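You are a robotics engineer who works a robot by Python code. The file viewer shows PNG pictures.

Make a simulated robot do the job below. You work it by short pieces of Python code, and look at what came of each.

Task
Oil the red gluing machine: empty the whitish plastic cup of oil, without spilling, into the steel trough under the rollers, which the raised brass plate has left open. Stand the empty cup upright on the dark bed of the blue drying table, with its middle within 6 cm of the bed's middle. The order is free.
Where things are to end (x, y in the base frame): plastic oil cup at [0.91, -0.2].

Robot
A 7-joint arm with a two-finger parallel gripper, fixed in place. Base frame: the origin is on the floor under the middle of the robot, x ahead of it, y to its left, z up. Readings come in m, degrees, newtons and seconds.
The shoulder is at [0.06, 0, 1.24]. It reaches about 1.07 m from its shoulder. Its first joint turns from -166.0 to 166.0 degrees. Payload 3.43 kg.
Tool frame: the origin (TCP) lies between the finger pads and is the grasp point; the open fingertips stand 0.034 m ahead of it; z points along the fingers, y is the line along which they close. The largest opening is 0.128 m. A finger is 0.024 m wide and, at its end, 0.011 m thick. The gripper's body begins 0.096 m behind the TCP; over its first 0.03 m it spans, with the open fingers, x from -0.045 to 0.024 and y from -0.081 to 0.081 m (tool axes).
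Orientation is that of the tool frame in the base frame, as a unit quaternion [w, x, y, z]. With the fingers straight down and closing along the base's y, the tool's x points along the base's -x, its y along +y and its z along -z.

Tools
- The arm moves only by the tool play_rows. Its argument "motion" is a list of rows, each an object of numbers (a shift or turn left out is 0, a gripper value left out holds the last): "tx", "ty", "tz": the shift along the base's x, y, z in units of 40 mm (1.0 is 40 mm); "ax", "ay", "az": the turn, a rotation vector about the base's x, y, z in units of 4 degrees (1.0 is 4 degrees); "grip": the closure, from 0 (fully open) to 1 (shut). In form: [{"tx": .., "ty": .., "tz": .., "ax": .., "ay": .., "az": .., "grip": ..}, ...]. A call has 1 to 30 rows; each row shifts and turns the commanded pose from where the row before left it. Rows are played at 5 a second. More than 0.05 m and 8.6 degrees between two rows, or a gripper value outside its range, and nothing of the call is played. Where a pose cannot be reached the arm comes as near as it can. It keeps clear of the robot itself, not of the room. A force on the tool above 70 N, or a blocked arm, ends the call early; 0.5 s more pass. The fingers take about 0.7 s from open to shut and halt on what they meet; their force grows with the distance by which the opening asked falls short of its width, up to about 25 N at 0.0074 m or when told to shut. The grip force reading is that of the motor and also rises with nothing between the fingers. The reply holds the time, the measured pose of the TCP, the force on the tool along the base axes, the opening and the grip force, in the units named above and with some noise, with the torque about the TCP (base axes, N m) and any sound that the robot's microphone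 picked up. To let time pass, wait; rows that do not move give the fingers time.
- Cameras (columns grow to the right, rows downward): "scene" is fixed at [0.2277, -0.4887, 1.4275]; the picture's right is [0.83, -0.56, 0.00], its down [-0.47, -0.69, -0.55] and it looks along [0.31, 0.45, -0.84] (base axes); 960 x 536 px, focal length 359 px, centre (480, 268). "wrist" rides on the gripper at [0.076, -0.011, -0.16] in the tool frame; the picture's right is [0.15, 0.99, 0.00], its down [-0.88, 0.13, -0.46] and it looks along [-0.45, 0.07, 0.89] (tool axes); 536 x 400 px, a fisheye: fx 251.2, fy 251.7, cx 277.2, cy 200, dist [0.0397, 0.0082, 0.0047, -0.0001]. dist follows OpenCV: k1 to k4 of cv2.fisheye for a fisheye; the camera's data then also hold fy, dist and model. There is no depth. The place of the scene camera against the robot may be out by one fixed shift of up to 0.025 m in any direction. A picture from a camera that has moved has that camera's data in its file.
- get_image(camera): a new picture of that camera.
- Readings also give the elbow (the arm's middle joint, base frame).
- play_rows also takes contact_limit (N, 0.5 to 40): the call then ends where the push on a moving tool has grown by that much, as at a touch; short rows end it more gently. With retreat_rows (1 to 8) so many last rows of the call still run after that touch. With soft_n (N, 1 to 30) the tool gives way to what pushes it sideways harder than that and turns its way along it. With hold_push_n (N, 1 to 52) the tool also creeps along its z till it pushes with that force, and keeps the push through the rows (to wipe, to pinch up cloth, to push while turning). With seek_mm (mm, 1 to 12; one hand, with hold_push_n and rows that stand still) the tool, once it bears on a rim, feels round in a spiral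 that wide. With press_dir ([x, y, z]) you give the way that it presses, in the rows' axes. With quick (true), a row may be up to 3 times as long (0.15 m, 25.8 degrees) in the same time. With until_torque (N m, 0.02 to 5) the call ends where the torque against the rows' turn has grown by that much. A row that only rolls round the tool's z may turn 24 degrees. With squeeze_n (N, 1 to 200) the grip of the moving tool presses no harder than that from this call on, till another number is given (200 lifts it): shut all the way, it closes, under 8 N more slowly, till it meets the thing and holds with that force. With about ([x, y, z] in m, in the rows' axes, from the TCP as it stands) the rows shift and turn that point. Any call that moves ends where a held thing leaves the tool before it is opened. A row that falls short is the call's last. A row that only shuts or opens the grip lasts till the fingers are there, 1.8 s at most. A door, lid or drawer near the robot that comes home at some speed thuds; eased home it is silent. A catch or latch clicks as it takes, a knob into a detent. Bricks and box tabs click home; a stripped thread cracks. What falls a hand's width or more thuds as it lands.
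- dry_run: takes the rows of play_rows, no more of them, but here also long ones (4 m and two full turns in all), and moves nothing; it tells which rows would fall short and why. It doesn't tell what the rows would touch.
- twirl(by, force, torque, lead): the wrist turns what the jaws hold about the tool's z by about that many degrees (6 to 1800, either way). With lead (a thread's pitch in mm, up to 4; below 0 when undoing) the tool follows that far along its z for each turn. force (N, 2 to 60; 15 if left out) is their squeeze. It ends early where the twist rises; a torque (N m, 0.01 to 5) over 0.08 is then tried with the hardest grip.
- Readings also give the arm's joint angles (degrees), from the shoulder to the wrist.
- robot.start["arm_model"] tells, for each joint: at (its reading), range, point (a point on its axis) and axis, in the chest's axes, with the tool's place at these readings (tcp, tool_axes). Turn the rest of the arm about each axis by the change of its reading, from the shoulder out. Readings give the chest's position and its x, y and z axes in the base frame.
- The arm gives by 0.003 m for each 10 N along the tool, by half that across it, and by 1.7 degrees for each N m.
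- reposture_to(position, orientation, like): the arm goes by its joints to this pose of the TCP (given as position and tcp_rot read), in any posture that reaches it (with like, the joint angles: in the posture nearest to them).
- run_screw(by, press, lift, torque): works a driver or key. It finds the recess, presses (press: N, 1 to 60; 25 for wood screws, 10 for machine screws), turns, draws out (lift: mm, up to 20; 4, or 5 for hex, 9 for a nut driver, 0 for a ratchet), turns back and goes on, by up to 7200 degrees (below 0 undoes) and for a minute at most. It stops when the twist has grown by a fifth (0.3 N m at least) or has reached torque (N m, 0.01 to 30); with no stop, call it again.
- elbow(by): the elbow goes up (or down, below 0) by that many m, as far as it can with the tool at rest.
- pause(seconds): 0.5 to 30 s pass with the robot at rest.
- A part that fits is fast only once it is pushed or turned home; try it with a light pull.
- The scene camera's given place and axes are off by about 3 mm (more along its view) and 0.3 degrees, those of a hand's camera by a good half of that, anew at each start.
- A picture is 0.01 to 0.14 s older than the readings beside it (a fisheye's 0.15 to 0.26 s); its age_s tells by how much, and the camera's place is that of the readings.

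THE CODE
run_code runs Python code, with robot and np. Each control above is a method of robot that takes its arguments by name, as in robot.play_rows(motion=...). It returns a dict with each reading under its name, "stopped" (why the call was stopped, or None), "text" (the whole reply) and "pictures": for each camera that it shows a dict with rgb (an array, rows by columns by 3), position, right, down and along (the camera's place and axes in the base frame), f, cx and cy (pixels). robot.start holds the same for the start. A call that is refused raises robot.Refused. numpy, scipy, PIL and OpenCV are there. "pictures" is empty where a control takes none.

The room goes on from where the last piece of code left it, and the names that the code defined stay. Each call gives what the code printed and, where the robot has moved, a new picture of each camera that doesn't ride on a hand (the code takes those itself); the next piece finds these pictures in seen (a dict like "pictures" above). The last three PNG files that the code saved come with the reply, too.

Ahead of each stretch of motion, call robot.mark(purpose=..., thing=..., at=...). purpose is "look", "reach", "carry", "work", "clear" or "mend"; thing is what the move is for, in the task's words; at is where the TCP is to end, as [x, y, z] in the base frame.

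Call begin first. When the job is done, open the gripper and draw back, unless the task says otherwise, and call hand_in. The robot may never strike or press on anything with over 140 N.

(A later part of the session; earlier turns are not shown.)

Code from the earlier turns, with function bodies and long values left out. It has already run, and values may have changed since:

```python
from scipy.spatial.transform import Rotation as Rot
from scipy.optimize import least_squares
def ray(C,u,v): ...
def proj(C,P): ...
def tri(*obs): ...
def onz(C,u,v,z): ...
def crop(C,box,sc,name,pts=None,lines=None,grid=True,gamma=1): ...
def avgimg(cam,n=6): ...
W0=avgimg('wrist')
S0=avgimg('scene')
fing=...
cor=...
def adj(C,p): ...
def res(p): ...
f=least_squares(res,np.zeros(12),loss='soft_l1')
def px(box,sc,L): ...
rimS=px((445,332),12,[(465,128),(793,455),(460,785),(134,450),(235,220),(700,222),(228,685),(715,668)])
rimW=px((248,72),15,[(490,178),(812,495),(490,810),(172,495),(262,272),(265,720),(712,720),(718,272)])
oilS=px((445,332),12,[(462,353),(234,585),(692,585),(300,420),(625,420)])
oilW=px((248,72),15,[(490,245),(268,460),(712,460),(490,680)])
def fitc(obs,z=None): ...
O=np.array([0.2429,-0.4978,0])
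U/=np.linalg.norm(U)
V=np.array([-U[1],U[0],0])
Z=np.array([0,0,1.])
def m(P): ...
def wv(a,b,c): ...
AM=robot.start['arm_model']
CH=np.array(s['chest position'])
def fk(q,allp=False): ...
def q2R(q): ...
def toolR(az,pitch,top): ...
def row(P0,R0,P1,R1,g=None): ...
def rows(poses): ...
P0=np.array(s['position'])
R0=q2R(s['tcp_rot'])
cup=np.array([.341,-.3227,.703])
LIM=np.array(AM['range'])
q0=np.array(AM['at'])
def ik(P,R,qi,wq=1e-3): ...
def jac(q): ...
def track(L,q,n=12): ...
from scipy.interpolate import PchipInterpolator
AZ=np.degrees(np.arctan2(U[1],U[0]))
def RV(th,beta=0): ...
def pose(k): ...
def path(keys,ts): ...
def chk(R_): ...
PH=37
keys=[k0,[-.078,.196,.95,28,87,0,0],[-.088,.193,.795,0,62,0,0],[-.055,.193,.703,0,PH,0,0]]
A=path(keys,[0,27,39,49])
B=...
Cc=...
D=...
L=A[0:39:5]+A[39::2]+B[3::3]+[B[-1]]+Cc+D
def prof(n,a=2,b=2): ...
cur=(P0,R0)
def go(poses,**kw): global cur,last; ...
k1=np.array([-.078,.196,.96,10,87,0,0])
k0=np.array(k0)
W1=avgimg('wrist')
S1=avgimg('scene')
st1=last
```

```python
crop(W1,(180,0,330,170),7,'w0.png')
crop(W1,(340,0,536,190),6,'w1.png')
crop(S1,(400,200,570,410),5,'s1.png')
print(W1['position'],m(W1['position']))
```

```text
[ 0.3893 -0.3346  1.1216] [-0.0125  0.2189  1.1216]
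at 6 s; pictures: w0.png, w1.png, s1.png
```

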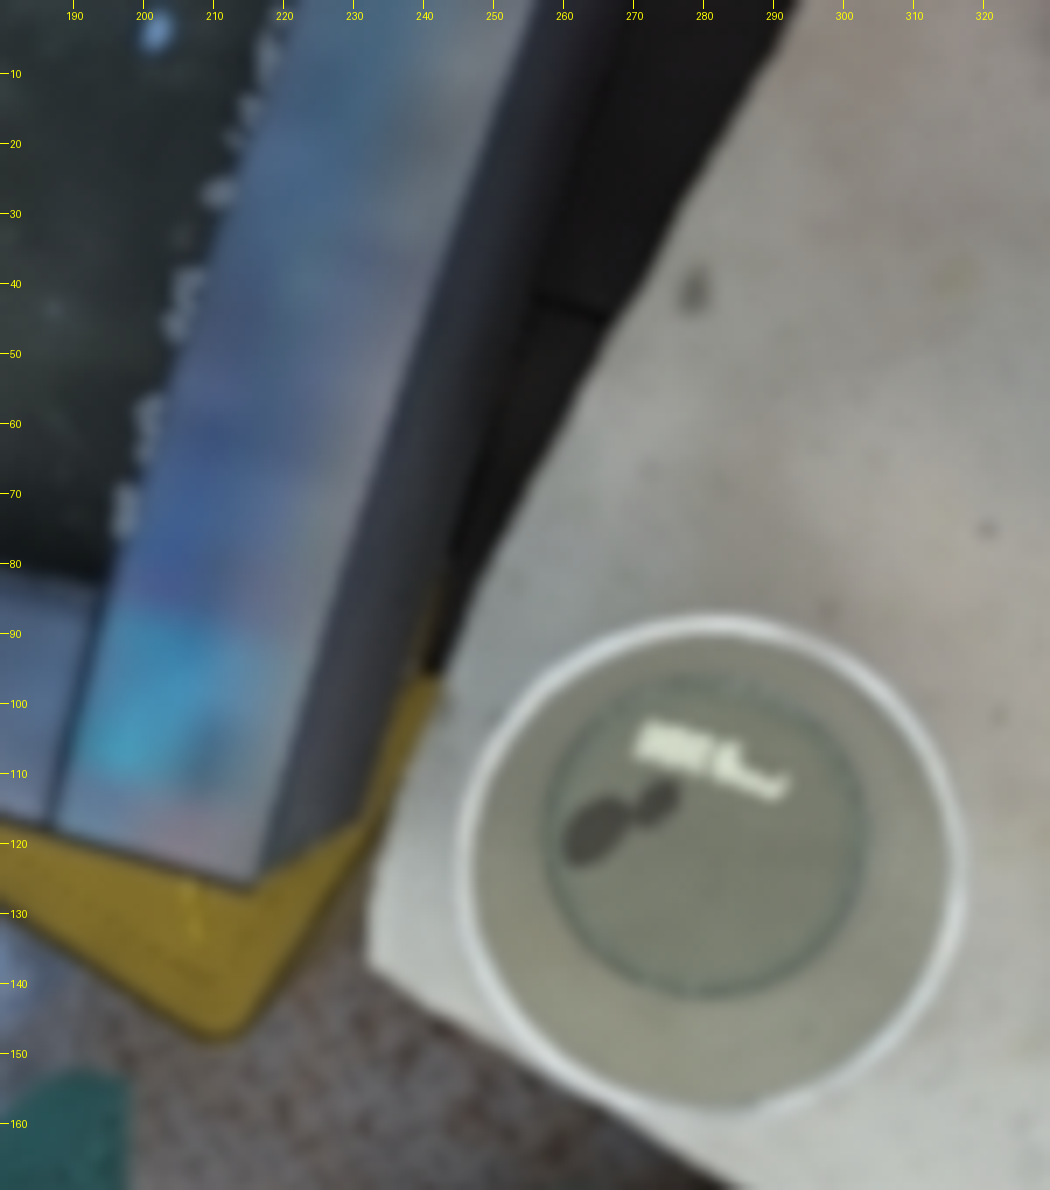

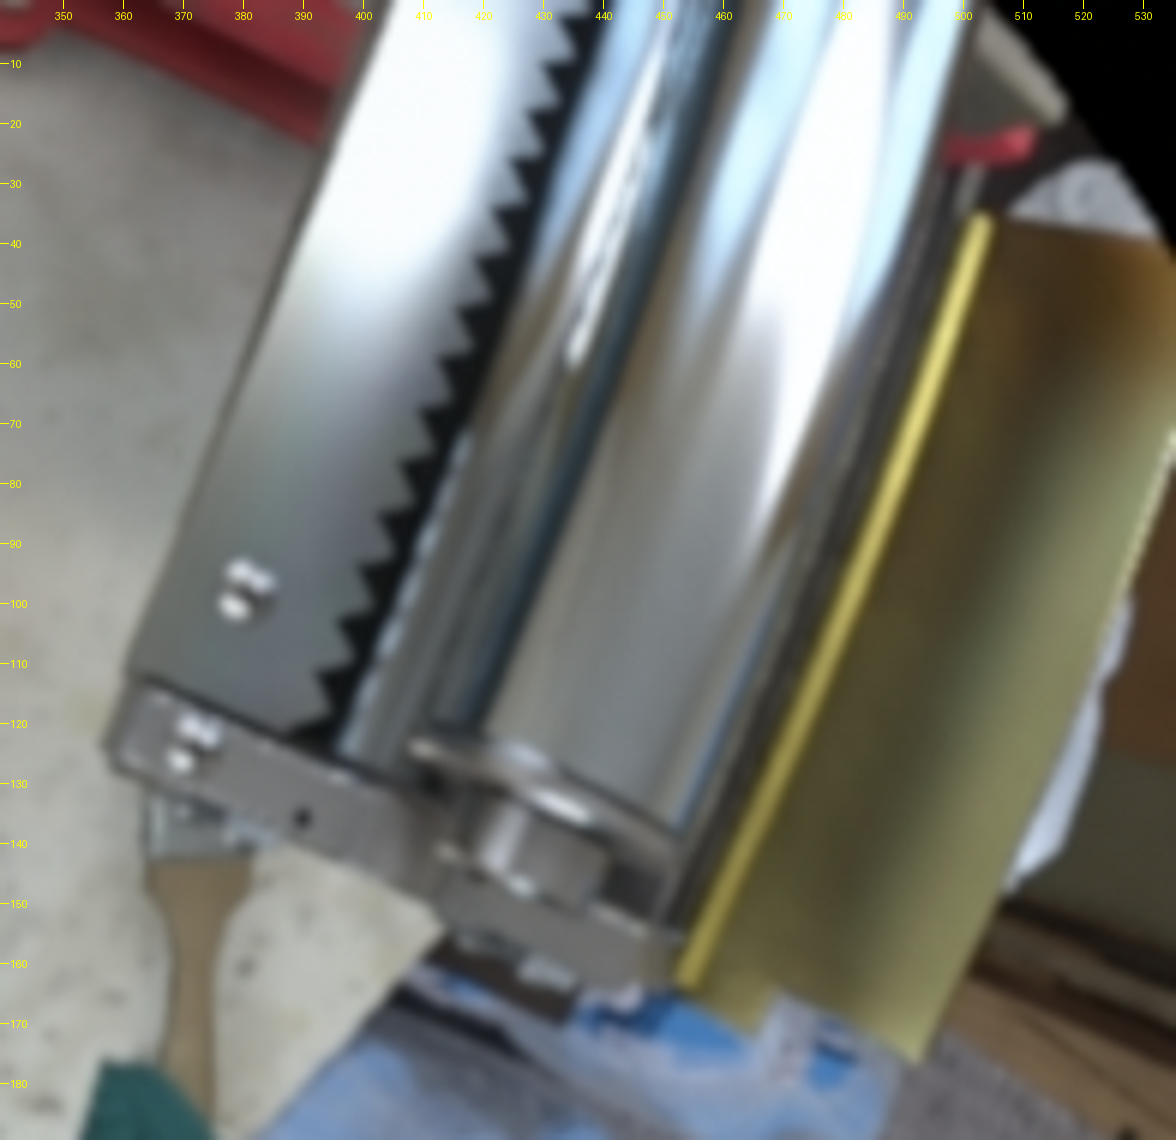

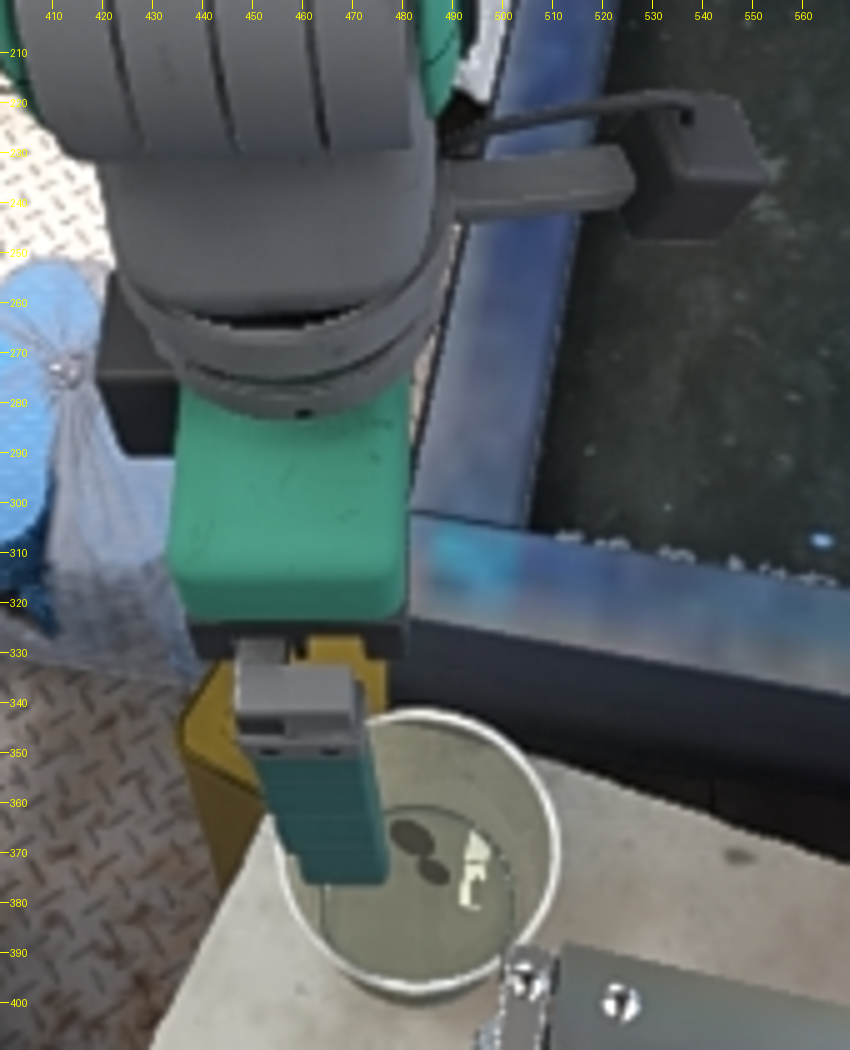

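```python
CAM={'S':S0,'W0':W0,'W1':W1}
OBS={k:{'S':a,'W0':b} for k,(a,b) in cor.items() if k!='cup'}
a=lambda x,y:px((180,0),7,[(x,y)])[0];b=lambda x,y:px((340,0),6,[(x,y)])[0]
OBS['spot']['W1']=a(694,292);OBS['tcorner']['W1']=a(366,965);OBS['bluecorner']['W1']=a(252,888)
OBS['speck']={'S':(563.8,307.5),'W0':(275.7,186),'W1':a(156,33)}
OBS['scr1']['W1']=b(246,590);OBS['scr0']['W1']=b(192,744);OBS['brass']['W1']=b(920,1062);OBS['notch']['W1']=b(755,1036)
OBS['estop']['W1']=(260,198.3)
OBS['hole']={'S':(500.3,412.3),'W1':b(303,818)}
OBS['blob']={'S':px((445,332),12,[(449,425)])[0],'W0':px((248,72),15,[(603,550)])[0],'W1':a(596,831)}
OBS['hingeR']={'S':(626.5,525.5),'W0':(140.5,104),'W1':b(984,214)}
OBS['brassR']={'W0':(123,99)}
OBS.pop('brassR')
CIR={'rim':{'S':rimS,'W0':rimW,'W1':px((180,0),7,[(720,623),(463,865),(958,870),(540,690),(885,692),(535,1045),(885,1045),(600,1094)])},
     'oil':{'S':oilS,'W0':oilW,'W1':px((180,0),7,[(546,835),(864,835),(705,994),(592,948),(818,948),(595,718),(820,722)])}}
def T(st,p): return np.array(st['position'])+q2R(st['tcp_rot'])@np.array(p)
FIN=[('S',P,uv) for P,uv in fing]+[('S',T(st1,[-.012,.075,.034]),(460,376.3)),('S',T(st1,[.012,.075,.034]),(477.3,376.3))]
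def adjW(C,p):
    M=np.c_[C['right'],C['down'],C['along']];return adj(C,np.r_[M@p[:3],M@p[3:6]])
def cams(p): return {k:(adj(C,p[:6]) if k[0]=='S' else adjW(C,p[6:12])) for k,C in CAM.items()}
def BA():
    global CP,CC,PT,CI
    c0=cams(np.r_[f.x[:6],np.zeros(6)]);names=list(OBS)
    x0=np.r_[f.x[:6],np.zeros(6),np.concatenate([tri(*[(c0[c],*uv) for c,uv in OBS[n].items()])[0] for n in names]),[.341,-.3227,.746,.052],[.341,-.3227,.67,.04]]
    def r(p):
        cc=cams(p);o=[]
        for i,n in enumerate(names):
            for c,uv in OBS[n].items(): o+=list((proj(cc[c],p[12+3*i:15+3*i])[0]-uv)/.6)
        for j,n in enumerate(CIR):
            q=p[12+3*len(names)+4*j:][:4]
            for c,L in CIR[n].items():
                for uv in L:
                    P=onz(cc[c],*uv,q[2]);o.append((np.hypot(*(P[:2]-q[:2]))-q[3])/np.linalg.norm(P-cc[c]['position'])*cc[c]['f']/.4)
        for c,P,uv in FIN:o+=list(proj(cc[c],P)[0]-uv)
        return np.r_[o,p[:3]/.02,p[3:6]/np.radians(.3),p[6:9]/.002,p[9:12]/np.radians(.2)]
    g=least_squares(r,x0,loss='soft_l1',x_scale=.001);CP=g.x[:12];CC=cams(g.x)
    print(CP.round(4),'rms',np.std(g.fun).round(2),np.abs(g.fun).max().round(1))
    PT={n:g.x[12+3*i:15+3*i] for i,n in enumerate(names)}
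    for n in names:print(n,m(PT[n]))
    CI={n:g.x[12+3*len(names)+4*j:][:4] for j,n in enumerate(CIR)}
    for n in CI:print(n,CI[n].round(4),m(CI[n][:3]))
BA()
sil=[(CC['S'],px((440,330),5,[(400,420),(700,480),(1000,535),(380,592),(700,660),(1100,750)])),(CC['W1'],[b(485,715),b(600,400),b(715,60),b(685,820),b(880,300),b(965,40)])]
def r(p):
    out=[]
    for C,L in sil:
        for q in L:
            o,d=ray(C,*q);n=np.cross(U,d);n/=np.linalg.norm(n);out.append(abs(n@(wv(0,p[0],p[1])-o))-p[2])
    return out
f2=least_squares(r,[.07,.91,.022]);print('roller',f2.x,f2.fun.round(4))
print('machine corner',m(onz(CC['W1'],*b(103,755),.877)),m(onz(CC['W1'],*b(250,840),.87)))
```

```text
[-0.013  -0.0069 -0.0051  0.0004 -0.0034 -0.0039  0.0005 -0.0008  0.0054
  0.003   0.0014  0.0003] rms 0.52 2.7
scr1 [0.0195 0.1193 0.8706]
scr2 [0.1547 0.115  0.8731]
scr3 [0.1792 0.1162 0.8735]
hex [0.2048 0.1123 0.9072]
scr0 [-0.0086  0.1201  0.875 ]
spot [0.076  0.242  0.6594]
spot2 [0.2329 0.2091 0.6588]
tcorner [-0.1162  0.2707  0.6484]
brush [-0.1405 -0.0268  0.6712]
brass [ 4.000e-04 -3.060e-02  9.089e-01]
notch [-0.0101 -0.0165  0.8793]
estop [-0.4103  0.1503  0.2068]
bluecorner [-0.0866  0.2892  0.7367]
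trough_nl [0.0009 0.0009 0.8543]
trough_nr [1.775e-01 2.000e-04 8.540e-01]
speck [0.0945 0.3764 0.7032]
hole [-0.012   0.0952  0.874 ]
blob [-0.0618  0.2224  0.6623]
hingeR [ 0.1663 -0.0061  0.8657]
rim [ 0.343  -0.321   0.7405  0.0529] [-0.0548  0.1956  0.7405]
oil [ 0.3434 -0.3212  0.6639  0.0406] [-0.0543  0.1958  0.6639]
roller [0.07026499 0.90806441 0.019705  ] [ 0.0012  0.0015  0.0029  0.0014  0.0013  0.0023 -0.0024 -0.0014 -0.0016
 -0.0018 -0.0022 -0.0012]
machine corner [-0.0155  0.1344  0.877 ] [-0.0191  0.101   0.87  ]
at 6 s; pictures: none, as the robot has not moved
```

```python
k2=np.array([-.085,.1955,.785,0,60,0,0])
pr=prof(12,2,2)
ks=[]
for t in pr[1:]:
    k=k1+(k2-k1)*t;k[4]=k1[4]+(k2[4]-k1[4])*t**1.7;ks.append(k)
go([pose(k) for k in ks])
W2=avgimg('wrist');S2=avgimg('scene');st2=last
C2=adjW(W2,CP[6:])
def circ(c,r,R=np.eye(3),n=48): t=np.linspace(0,2*np.pi,n+1);return np.array(c)+np.c_[r*np.cos(t),r*np.sin(t),0*t]@R.T
crop(C2,(0,0,536,400),3,'w1.png',pts=np.r_[circ(CI['rim'][:3],CI['rim'][3],n=16),circ(CI['oil'][:3],CI['oil'][3],n=16)])
crop(C2,(180,70,380,270),6,'w0.png')
```

```text
12 rows; max step 0.0175 4.22
t: 9.5
position: [0.3209, -0.3001, 0.784]
tcp_rot: [0.1, 0.892, -0.37, 0.238]
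contact_force: [-0.1, 0.1, 0.6]
ft_torque: [-0.01, 0.02, 0.04]
finger_gap: 0.1281
grip_force: 0.2
joint angles: [-18.0, 72.1, 127.5, 139.6, -19.4, -80.7, 89.7]
elbow: [0.4565, 0.0942, 1.0831]
joints allow a turn about the tool's z of: [120.0, -330.0]
chest position: [0.06, 0.0009, 1.2389]
chest axes: [[1.0, -0.0002, 0.0001], [0.0002, 1.0, 0.0], [-0.0001, 0.0, 1.0]]
err [-0.0007 -0.0004 -0.001 ] [-0.04  0.14  0.07] stopped None
at 10 s; pictures: scene, w1.png, w0.png
```

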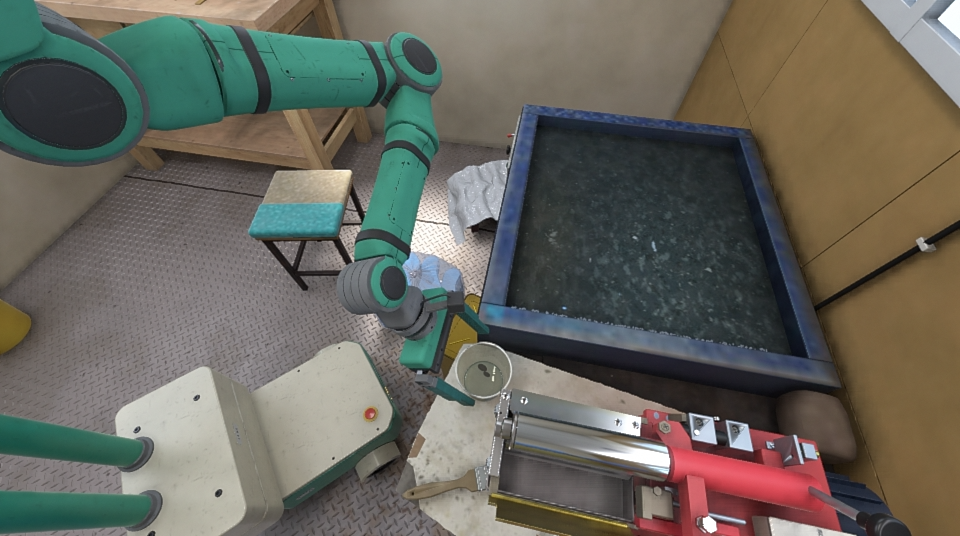

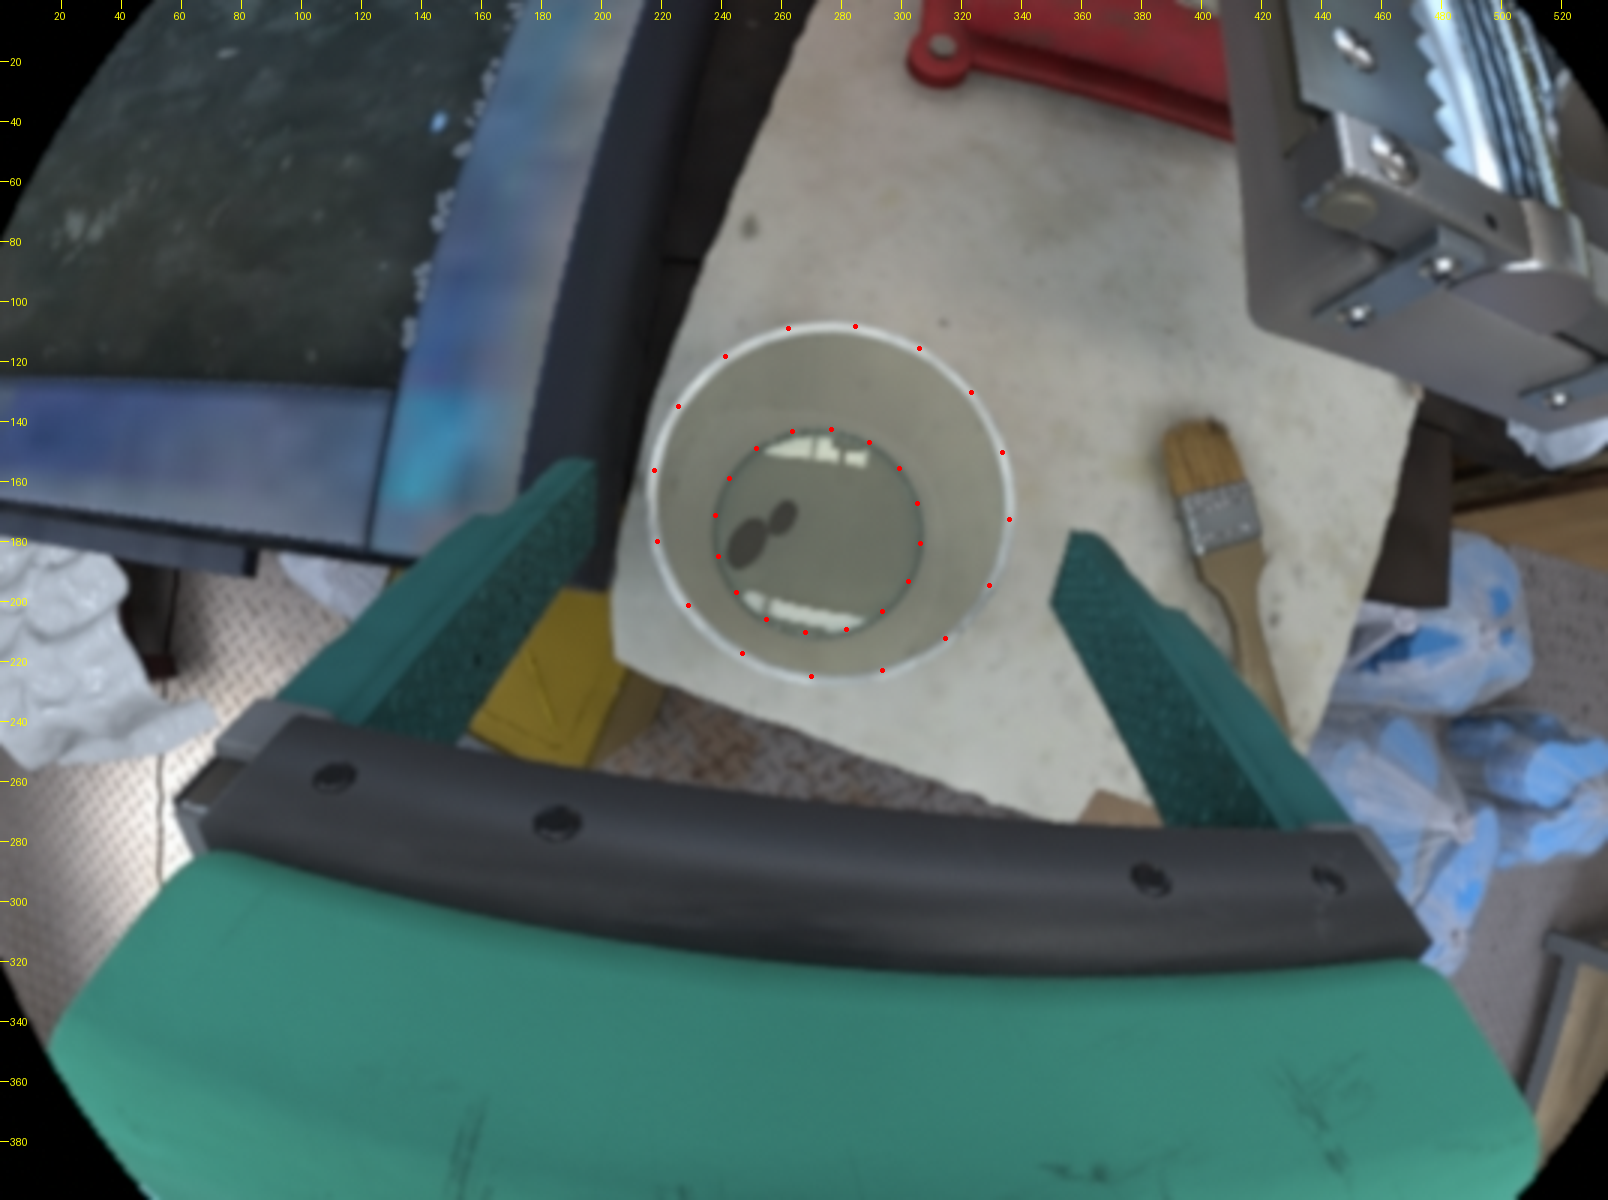

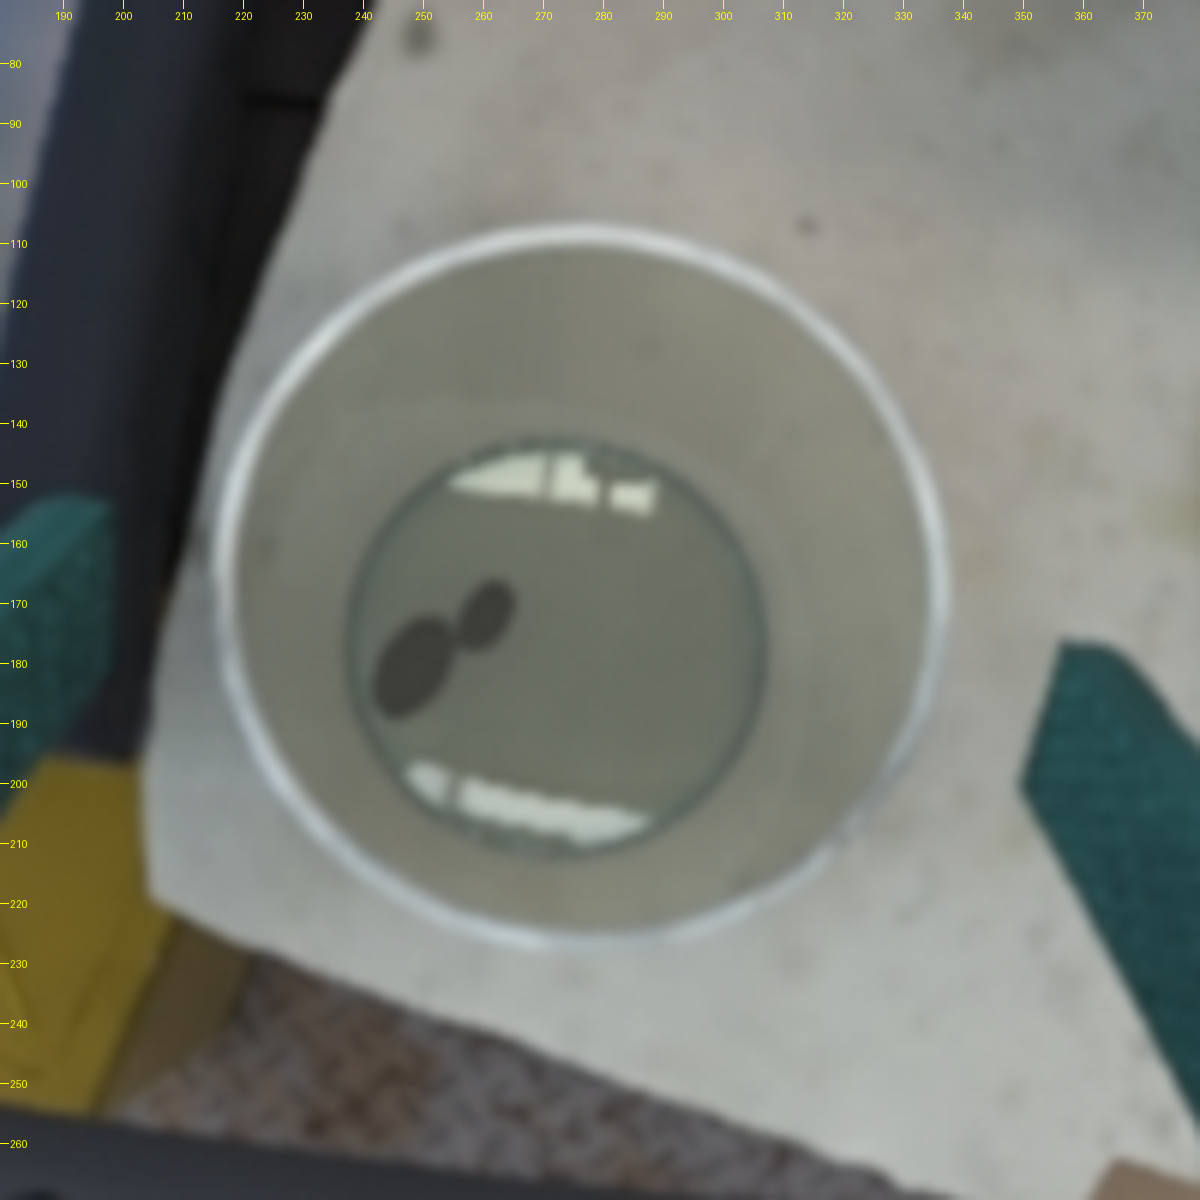

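```python
CAM['W2']=W2
c=lambda x,y:px((180,70),6,[(x,y)])[0];d3=lambda x,y:px((0,0),3,[(x,y)])[0]
OBS['spot']['W2']=c(419,37);OBS['blob']['W2']=c(414,668);OBS['speck']['W2']=d3(439,122);OBS['hole']['W2']=d3(1491,220);OBS['scr0']['W2']=d3(1394,157);OBS['scr1']['W2']=d3(1355,49)
OBS['spot3']={'W1':a(987,529),'W2':c(807,225),'W0':px((110,10),6,[(801,611)])[0]}
OBS['tcorner']['W2']=c(150,897)
CIR['rim']['W2']=[c(*p) for p in[(585,233),(224,570),(939,590),(330,335),(835,338),(315,828),(530,939),(700,921),(905,735)]]
CIR['oil']['W2']=[c(*p) for p in[(351,648),(762,650),(556,441),(556,856),(410,503),(705,505),(705,793)]]
BA()
crop(W2,(390,0,536,170),7,'w0.png',gamma=.8)
crop(S2,(400,280,540,430),7,'s0.png')
print(m(CC['W2']['position']))
for q in[(417,108),(412,50),(470,128),(530,139)]:
    o,d=ray(CC['W2'],*q);t=(0-m(o)[0])/(d@U);print(q,m(o+t*d))
print(proj(CC['W2'],[T(st2,[x,y,.034]) for x in(.012,-.012) for y in(-.064,.064)]))
```

```text
[-0.0122 -0.006  -0.0056 -0.001  -0.0019 -0.0043  0.0006 -0.0015  0.0071
  0.0032  0.0012  0.0001] rms 0.59 3.5
scr1 [0.0195 0.1196 0.8698]
scr2 [0.1548 0.1151 0.8714]
scr3 [0.1795 0.1164 0.8716]
hex [0.2051 0.1125 0.9055]
scr0 [-0.0089  0.1201  0.8742]
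spot [0.0764 0.2427 0.6552]
spot2 [0.2335 0.2093 0.6557]
tcorner [-0.115   0.2703  0.65  ]
brush [-0.1409 -0.027   0.669 ]
brass [ 3.000e-04 -3.050e-02  9.072e-01]
notch [-0.0101 -0.0164  0.8777]
estop [-0.4118  0.15    0.2009]
bluecorner [-0.0865  0.289   0.7355]
trough_nl [0.0009 0.001  0.8526]
trough_nr [1.781e-01 2.000e-04 8.514e-01]
speck [0.0951 0.3785 0.698 ]
hole [-0.0117  0.0959  0.8737]
blob [-0.0622  0.2228  0.6579]
hingeR [ 0.1664 -0.0062  0.8638]
spot3 [0.0436 0.1544 0.6577]
rim [ 0.3429 -0.321   0.7388  0.0529] [-0.0549  0.1956  0.7388]
oil [ 0.3431 -0.3213  0.6618  0.0407] [-0.0545  0.1955  0.6618]
[-0.0969  0.2069  0.9536]
(417, 108) [-0.      0.0935  0.7911]
(412, 50) [-0.      0.1368  0.8518]
(470, 128) [-0.      0.0299  0.7879]
(530, 139) [-0.     -0.0343  0.8115]
[[200.04270819 153.69737135]
 [357.08562883 175.71896378]
 [199.33230746 181.40664778]
 [349.54358503 201.45419807]]
at 10 s; pictures: w0.png, s0.png
```

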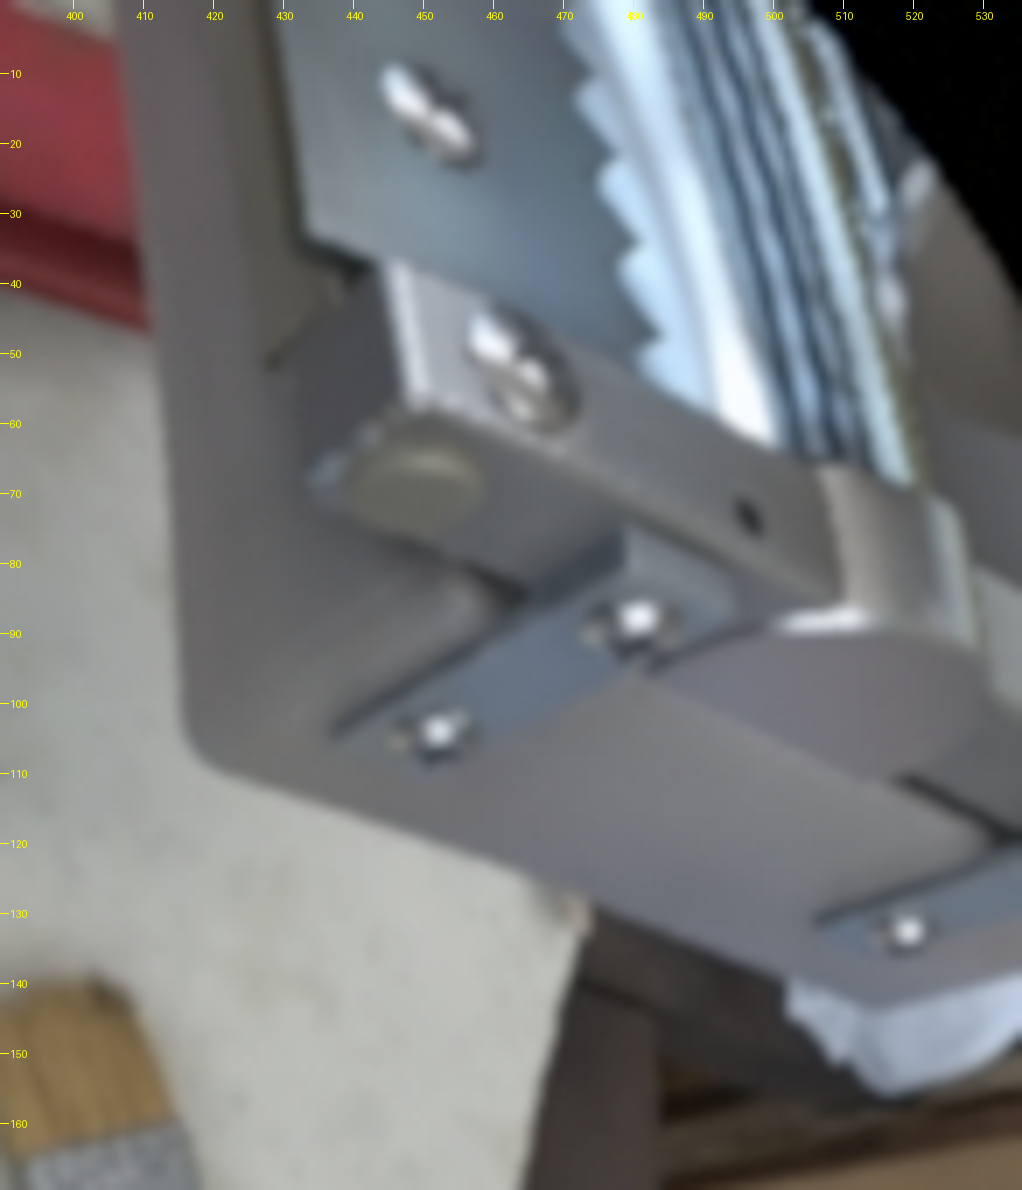

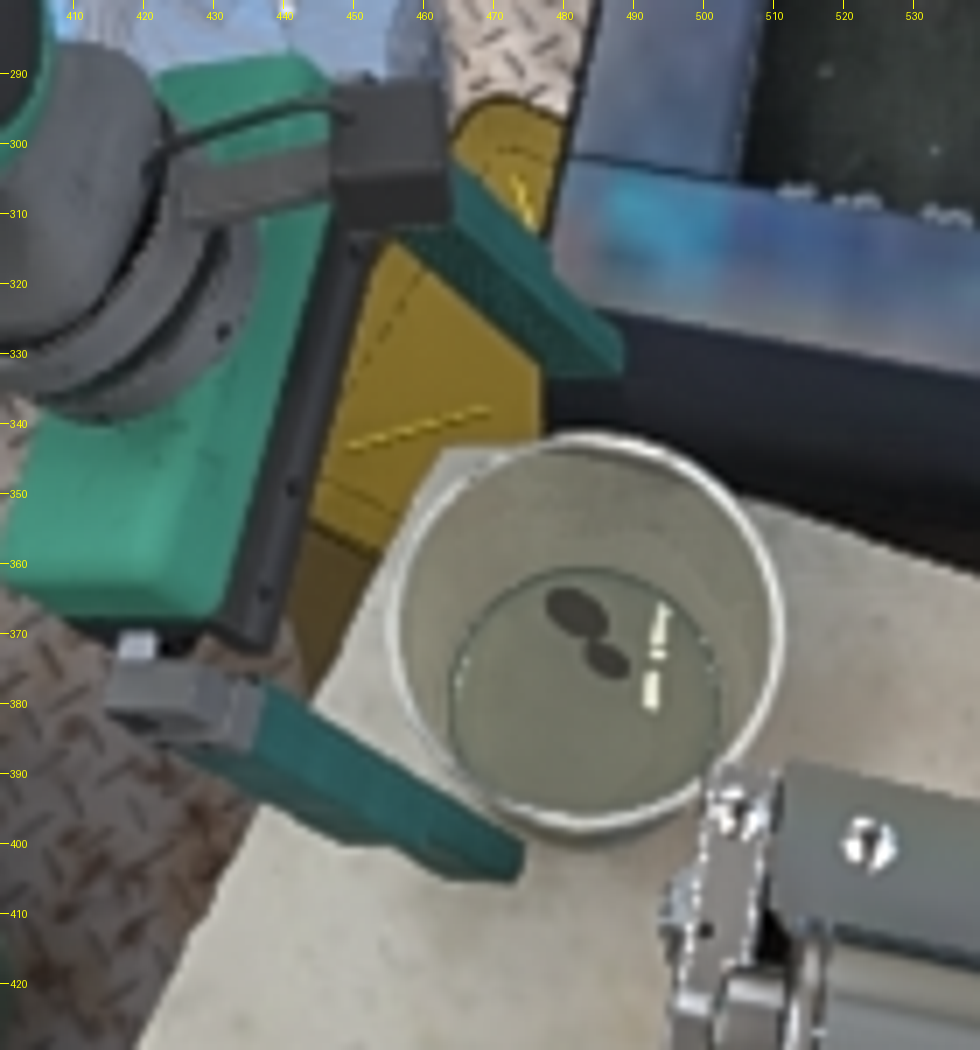

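```python
PH=35
k3=np.array([-.062,.196,.702,0,PH,0,0])
robot.mark(purpose='reach',thing='plastic oil cup',at=wv(*k3[:3]).round(4).tolist())
r=go([pose(k2+(k3-k2)*t) for t in prof(10,2,3)[1:]])
if r and not r['stopped'] and np.linalg.norm(np.array(r['position'])-cur[0])<.004 and np.linalg.norm(r['contact_force'])<4:
    W3=avgimg('wrist');st3=last
    C3=adjW(W3,CP[6:])
    crop(C3,(130,50,430,300),4,'w0.png',pts=np.r_[circ(CI['rim'][:3],CI['rim'][3],n=16),circ(CI['oil'][:3],CI['oil'][3],n=16)])
    last=robot.play_rows(motion=[{'grip':1.0}],squeeze_n=14);print(last['text'])
    W4=avgimg('wrist');st4=last
    crop(adjW(W4,CP[6:]),(130,50,430,300),4,'w1.png',pts=np.r_[circ(CI['rim'][:3],CI['rim'][3],n=16),circ(CI['oil'][:3],CI['oil'][3],n=16)])
```

```text
10 rows; max step 0.0115 3.33
t: 11.9
position: [0.3372, -0.315, 0.7022]
tcp_rot: [0.177, 0.819, -0.339, 0.428]
contact_force: [-0.1, -0.2, -0.6]
ft_torque: [0.0, 0.02, 0.01]
finger_gap: 0.1281
grip_force: 0.0
joint angles: [-23.0, 60.3, 146.6, 125.6, 27.4, -75.3, 78.7]
elbow: [0.4052, 0.1206, 0.9934]
joints allow a turn about the tool's z of: [90.0, -280.0]
chest position: [0.0598, 0.001, 1.2389]
chest axes: [[1.0, 0.0002, 0.0001], [-0.0002, 1.0, 0.0], [-0.0001, 0.0, 1.0]]
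err [-0.001   0.0006  0.0002] [-0.11 -0.13  0.2 ] stopped None
t: 14.6
position: [0.3373, -0.3154, 0.701]
tcp_rot: [0.177, 0.819, -0.34, 0.428]
contact_force: [0.2, 0.4, 0.3]
mean force: [0.0, -0.08, 0.5]
ft_torque: [-0.02, 0.04, 0.0]
finger_gap: 0.0912
grip_force: 13.5
joint angles: [-22.9, 60.2, 146.6, 125.5, 27.4, -75.3, 78.7]
elbow: [0.4052, 0.1206, 0.9934]
joints allow a turn about the tool's z of: [90.0, -280.0]
chest position: [0.0597, 0.001, 1.2389]
chest axes: [[1.0, 0.0002, 0.0001], [-0.0002, 1.0, 0.0], [-0.0001, 0.0, 1.0]]
at 15 s; pictures: scene, w0.png, w1.png
```

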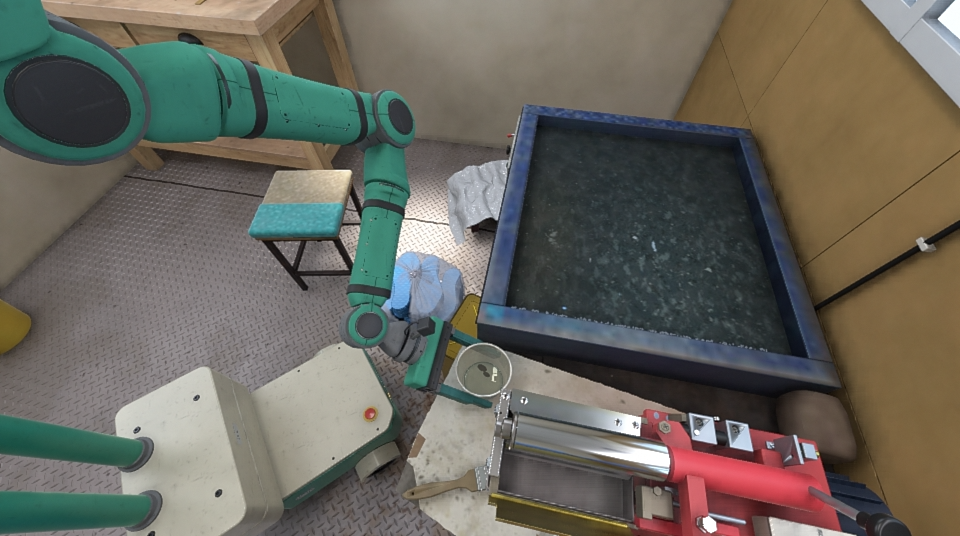

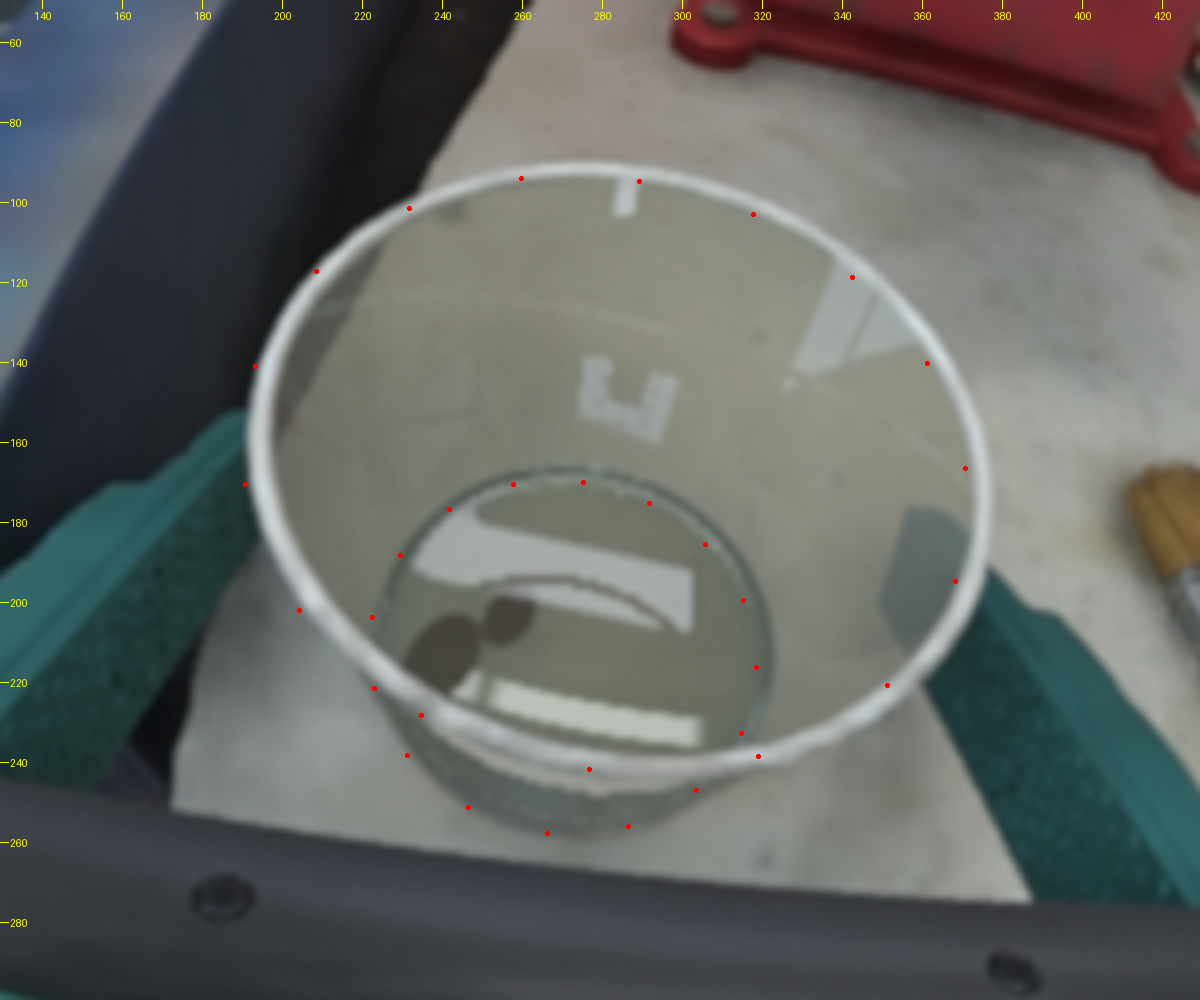

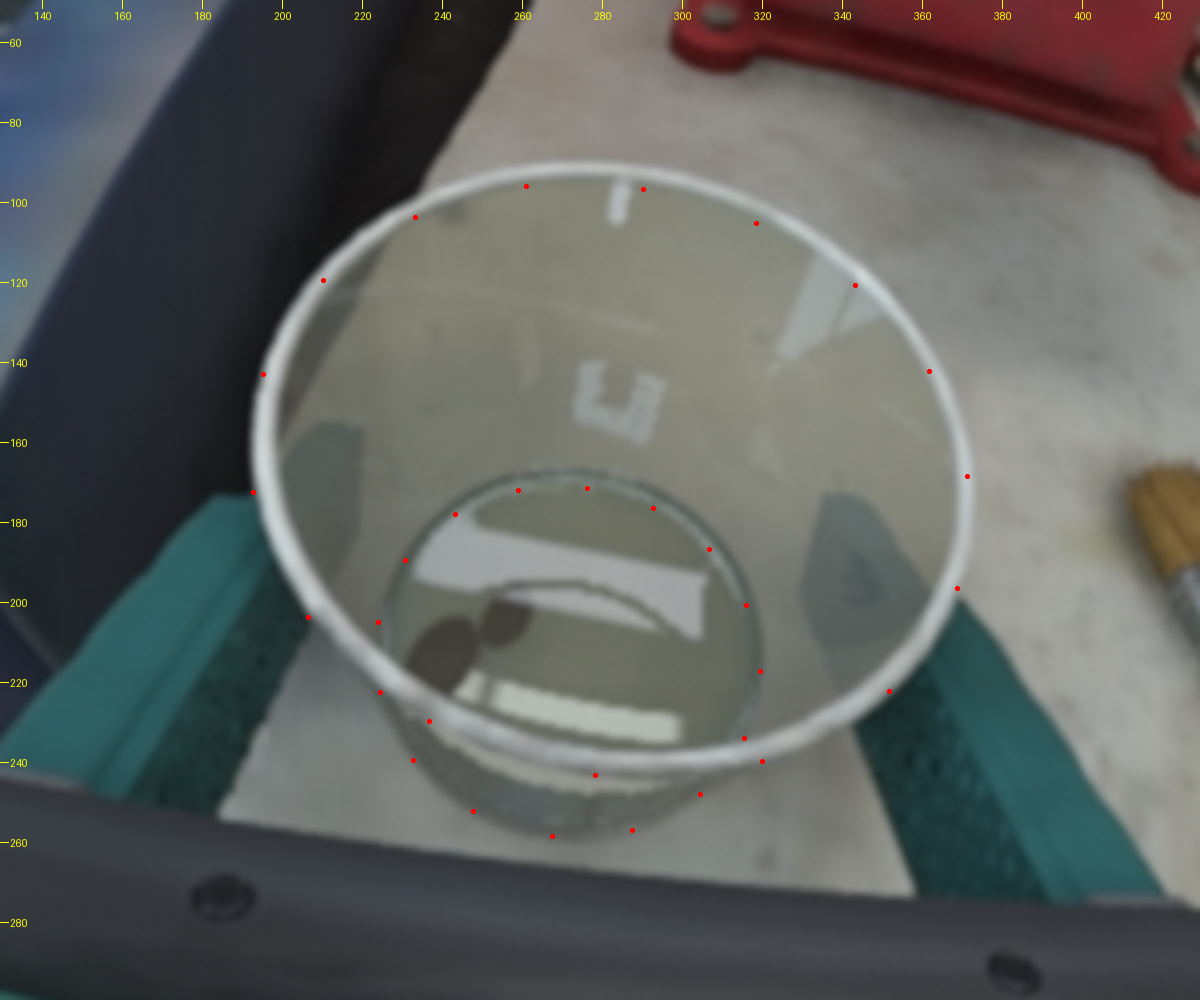

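```python
e=lambda x,y:px((130,50),4,[(x,y)])[0]
CAM['W3']=W3
CIR['rim']['W3']=[e(*p) for p in[(580,168),(260,440),(984,495),(660,765),(400,212),(850,268),(312,598),(900,686),(450,717),(750,201)]]
CIR['oil']['W3']=[e(*p) for p in[(570,468),(768,655),(700,522),(450,502),(750,585)]]
OBS['spot3']['W3']=e(759,335)
BA()
rim4=[e(*p) for p in[(580,168),(265,440),(964,490),(650,760),(400,211),(850,277),(315,598),(895,675),(450,713),(750,205)]]
def cupfit(Wimg,st,pts,c0,a0,fixr=None):
    C=adjW(Wimg,CP[6:]);R=q2R(st['tcp_rot']);P=np.array(st['position'])
    def r(p):
        ax=Rot.from_rotvec([0,p[3],0]).apply(a0);cw=P+R@p[:3];aw=R@ax;yw=R[:,1];xw=np.cross(yw,aw);o_=[]
        for uv in pts:
            o,d=ray(C,*uv);X=o+d*((cw-o)@aw)/(d@aw)-cw
            o_.append((np.hypot(X@xw/(.0529+p[4]*.3),X@yw/(.0529-p[4]))-1)*100)
        return o_+[p[3]/np.radians(5)]
    g=least_squares(r,np.r_[c0,0,.001],x_scale=.001);print('cup in tool',g.x[:3].round(4),'turn',np.degrees(g.x[3]).round(1),'squash',g.x[4].round(4),np.std(g.fun).round(2));return g.x
Pg,Rg=pose(k3);Pg=(np.array(st3['position'])+st4['position'])/2
cT=Rg.T@(CI['rim'][:3]-Pg);aT=Rg.T@Z;print(cT,aT)
cupfit(W3,st3,CIR['rim']['W3'],cT,aT);g4=cupfit(W4,st4,rim4,cT,aT)
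cT[1]=0
eT=np.cross([0,1.,0],aT); eT*=np.sign(eT[2])
H=.085
th_=np.linspace(0,2*np.pi,48,endpoint=False)
cupP=np.concatenate([cT-aT*h+np.outer(np.cos(th_),eT)*r_+np.outer(np.sin(th_),[0,1,0])*r_ for h,r_ in[(0,.0545)]+[(h,.0525-h*.155) for h in np.linspace(.005,H,9)]])
finP=np.array([[x,sy*(.0455+y*(.011+min(.008,(.034-z)*.2))),z] for x in(-.012,.012) for sy in(-1,1) for y in(0,1) for z in np.linspace(-.096,.034,14)])
bodP=np.array([[x,y,z] for x in(-.045,.024) for y in np.linspace(-.081,.081,7) for z in(-.096,-.13,-.16)]+[[.076+x,-.011+y,-.17+z] for x in(-.02,.025) for y in(-.02,.02) for z in(-.025,.02)]+[[.06*np.cos(t),.06*np.sin(t),z] for t in th_[::4] for z in(-.2,-.25,-.3)])
def sdbox(Q,lo,hi):
    d=np.maximum(np.array(lo)-Q,Q-np.array(hi));return np.linalg.norm(np.maximum(d,0),axis=1)+np.minimum(d.max(1),0)
def sdseg(Q,a,b,r):
    a=np.array(a);b=np.array(b);t=np.clip((Q-a)@(b-a)/((b-a)@(b-a)),0,1);return np.linalg.norm(Q-a-np.outer(t,b-a),axis=1)-r
def clear(P,R):
    out={}
    for n,X in(('cup',cupP),('fin',finP),('body',bodP)):
        Wd=P+X@R.T-O;Q=np.c_[Wd@U,Wd@V,Wd[:,2]]
        Q2=Q.copy();Q2[:,0]=Q[:,0]-np.clip(Q[:,0],-.01,.168)
        D={'roll':sdseg(Q,[.012,.0703,.908],[.37,.0703,.908],.0225),'flange':sdseg(Q,[.012,.0703,.908],[.013,.0703,.908],.0255),'brass':sdseg(Q2,[0,-.006,.864],[0,-.0305,.909],.003),'frame':sdbox(Q,[-.02,-.005,.79],[.2,.135,.877]),'red':sdbox(Q,[.175,-.03,.65],[.42,.15,.945]),'knob':sdseg(Q,[.354,.068,.93],[.354,.032,1.01],.02),'blue':sdbox(Q,[-.087,.289,.5],[.62,.335,.738])}
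        k=min(D,key=lambda k:D[k].min());out[n]=(k,round(float(D[k].min()),3))
    return out
lipT=lambda R:(lambda a:(R@cT+.0535*(-(Z-a*(a@Z))/np.linalg.norm(Z-a*(a@Z)))))(R@aT)
def pourpose(lip,th,be,psi):
    R=RV(th,be)@toolR(AZ+be-psi,PH,True);return wv(*lip)-lipT(R),R
for be,psi in((0,0),(5,0),(5,10),(5,20)):
    print(be,psi)
    for th,z in((55,.965),(65,.945),(72,.935),(80,.928),(90,.926),(100,.926),(110,.926)):
        p=pourpose((.095,.023,z),th,be,psi);print(' ',th,m(p[0]),clear(*p))
# tilt at which oil reaches the lip
g=np.random.default_rng(0).uniform([-.052,-.052,0],[.052,.052,.082],(400000,3));g=g[np.hypot(g[:,0],g[:,1])<.0393+g[:,2]*.155];dv=.104*.104*.082/4e5*1e6
for th in(45,50,55,60,65,70,75,80):
    t=np.radians(th);print(th,round(((g[:,2]-.082)*np.cos(t)-(g[:,0]-.052)*np.sin(t)<0).sum()*dv),'ml')
```

```text
[-0.0113 -0.0066 -0.0066  0.001  -0.0022 -0.0009 -0.0018 -0.0014  0.0066
  0.0024  0.0068 -0.0006] rms 1.04 5.1
scr1 [0.0197 0.1209 0.8701]
scr2 [0.1537 0.1161 0.8738]
scr3 [0.1782 0.1175 0.8741]
hex [0.2036 0.1136 0.9079]
scr0 [-0.0086  0.1212  0.8743]
spot [0.0755 0.2436 0.6562]
spot2 [0.2321 0.211  0.6571]
tcorner [-0.1153  0.2704  0.6523]
brush [-0.1403 -0.0259  0.6706]
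brass [ 7.000e-04 -2.930e-02  9.088e-01]
notch [-0.0098 -0.0153  0.8792]
estop [-0.4097  0.1494  0.2099]
bluecorner [-0.0871  0.2894  0.7367]
trough_nl [0.0011 0.0021 0.855 ]
trough_nr [0.1772 0.002  0.8535]
speck [0.0941 0.3795 0.698 ]
hole [-0.0115  0.097   0.874 ]
blob [-0.0627  0.2234  0.6592]
hingeR [ 0.1661 -0.0043  0.8657]
spot3 [0.0426 0.1549 0.6604]
rim [ 0.3429 -0.3204  0.7408  0.0525] [-0.0553  0.196   0.7408]
oil [ 0.343  -0.3206  0.6675  0.0401] [-0.0551  0.1959  0.6675]
[ 0.03651413 -0.00032465 -0.01624054] [ 8.19152044e-01  2.77555756e-17 -5.73576436e-01]
cup in tool [ 0.0379 -0.     -0.0185] turn -3.1 squash 0.0022 1.0
cup in tool [ 0.0425 -0.003  -0.0239] turn -6.7 squash 0.0059 0.97
0 0
  55 [0.0278 0.023  0.9926] {'cup': ('flange', 0.01), 'fin': ('flange', 0.025), 'body': ('flange', 0.158)}
  65 [0.0336 0.023  0.9838] {'cup': ('flange', 0.006), 'fin': ('roll', 0.018), 'body': ('roll', 0.144)}
  72 [0.0388 0.023  0.981 ] {'cup': ('flange', 0.007), 'fin': ('roll', 0.015), 'body': ('roll', 0.135)}
  80 [0.0458 0.023  0.9814] {'cup': ('flange', 0.01), 'fin': ('roll', 0.015), 'body': ('roll', 0.128)}
  90 [0.0558 0.023  0.9871] {'cup': ('roll', 0.009), 'fin': ('roll', 0.022), 'body': ('red', 0.107)}
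  100 [0.067 0.023 0.993] {'cup': ('roll', 0.009), 'fin': ('roll', 0.03), 'body': ('knob', 0.074)}
  110 [0.0791 0.023  0.9969] {'cup': ('roll', 0.009), 'fin': ('roll', 0.037), 'body': ('knob', 0.042)}
5 0
  55 [0.0281 0.0171 0.9926] {'cup': ('flange', 0.014), 'fin': ('flange', 0.025), 'body': ('roll', 0.158)}
  65 [0.0338 0.0176 0.9838] {'cup': ('flange', 0.012), 'fin': ('roll', 0.018), 'body': ('roll', 0.144)}
  72 [0.039  0.0181 0.981 ] {'cup': ('flange', 0.012), 'fin': ('roll', 0.015), 'body': ('roll', 0.135)}
  80 [0.0459 0.0187 0.9814] {'cup': ('roll', 0.011), 'fin': ('roll', 0.015), 'body': ('roll', 0.128)}
  90 [0.0559 0.0196 0.9871] {'cup': ('roll', 0.009), 'fin': ('roll', 0.022), 'body': ('red', 0.107)}
  100 [0.0671 0.0206 0.993 ] {'cup': ('roll', 0.009), 'fin': ('roll', 0.03), 'body': ('knob', 0.072)}
  110 [0.0791 0.0216 0.9969] {'cup': ('roll', 0.008), 'fin': ('roll', 0.037), 'body': ('knob', 0.039)}
5 10
  55 [0.028  0.0185 0.9925] {'cup': ('flange', 0.015), 'fin': ('flange', 0.017), 'body': ('flange', 0.149)}
  65 [0.0338 0.019  0.9837] {'cup': ('flange', 0.012), 'fin': ('roll', 0.009), 'body': ('roll', 0.135)}
  72 [0.0389 0.0194 0.9809] {'cup': ('flange', 0.012), 'fin': ('roll', 0.006), 'body': ('roll', 0.126)}
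  80 [0.0458 0.02   0.9813] {'cup': ('roll', 0.011), 'fin': ('roll', 0.006), 'body': ('roll', 0.119)}
  90 [0.0558 0.0209 0.987 ] {'cup': ('roll', 0.009), 'fin': ('roll', 0.013), 'body': ('red', 0.101)}
  100 [0.067  0.0219 0.9929] {'cup': ('roll', 0.009), 'fin': ('roll', 0.021), 'body': ('knob', 0.075)}
  110 [0.079  0.0229 0.9968] {'cup': ('roll', 0.008), 'fin': ('roll', 0.028), 'body': ('knob', 0.044)}
5 20
  55 [0.0281 0.0198 0.9922] {'cup': ('flange', 0.015), 'fin': ('flange', 0.011), 'body': ('flange', 0.139)}
  65 [0.0338 0.0203 0.9834] {'cup': ('flange', 0.012), 'fin': ('roll', 0.003), 'body': ('roll', 0.124)}
  72 [0.0389 0.0207 0.9806] {'cup': ('flange', 0.012), 'fin': ('roll', -0.001), 'body': ('roll', 0.116)}
  80 [0.0458 0.0213 0.9809] {'cup': ('roll', 0.01), 'fin': ('roll', -0.001), 'body': ('red', 0.108)}
  90 [0.0557 0.0222 0.9867] {'cup': ('roll', 0.009), 'fin': ('roll', 0.005), 'body': ('red', 0.092)}
  100 [0.0668 0.0232 0.9926] {'cup': ('roll', 0.009), 'fin': ('roll', 0.013), 'body': ('red', 0.068)}
  110 [0.0787 0.0242 0.9964] {'cup': ('roll', 0.008), 'fin': ('roll', 0.021), 'body': ('red', 0.041)}
45 185 ml
50 142 ml
55 106 ml
60 75 ml
65 49 ml
70 28 ml
75 11 ml
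80 1 ml
at 15 s; pictures: none, as the robot has not moved
```

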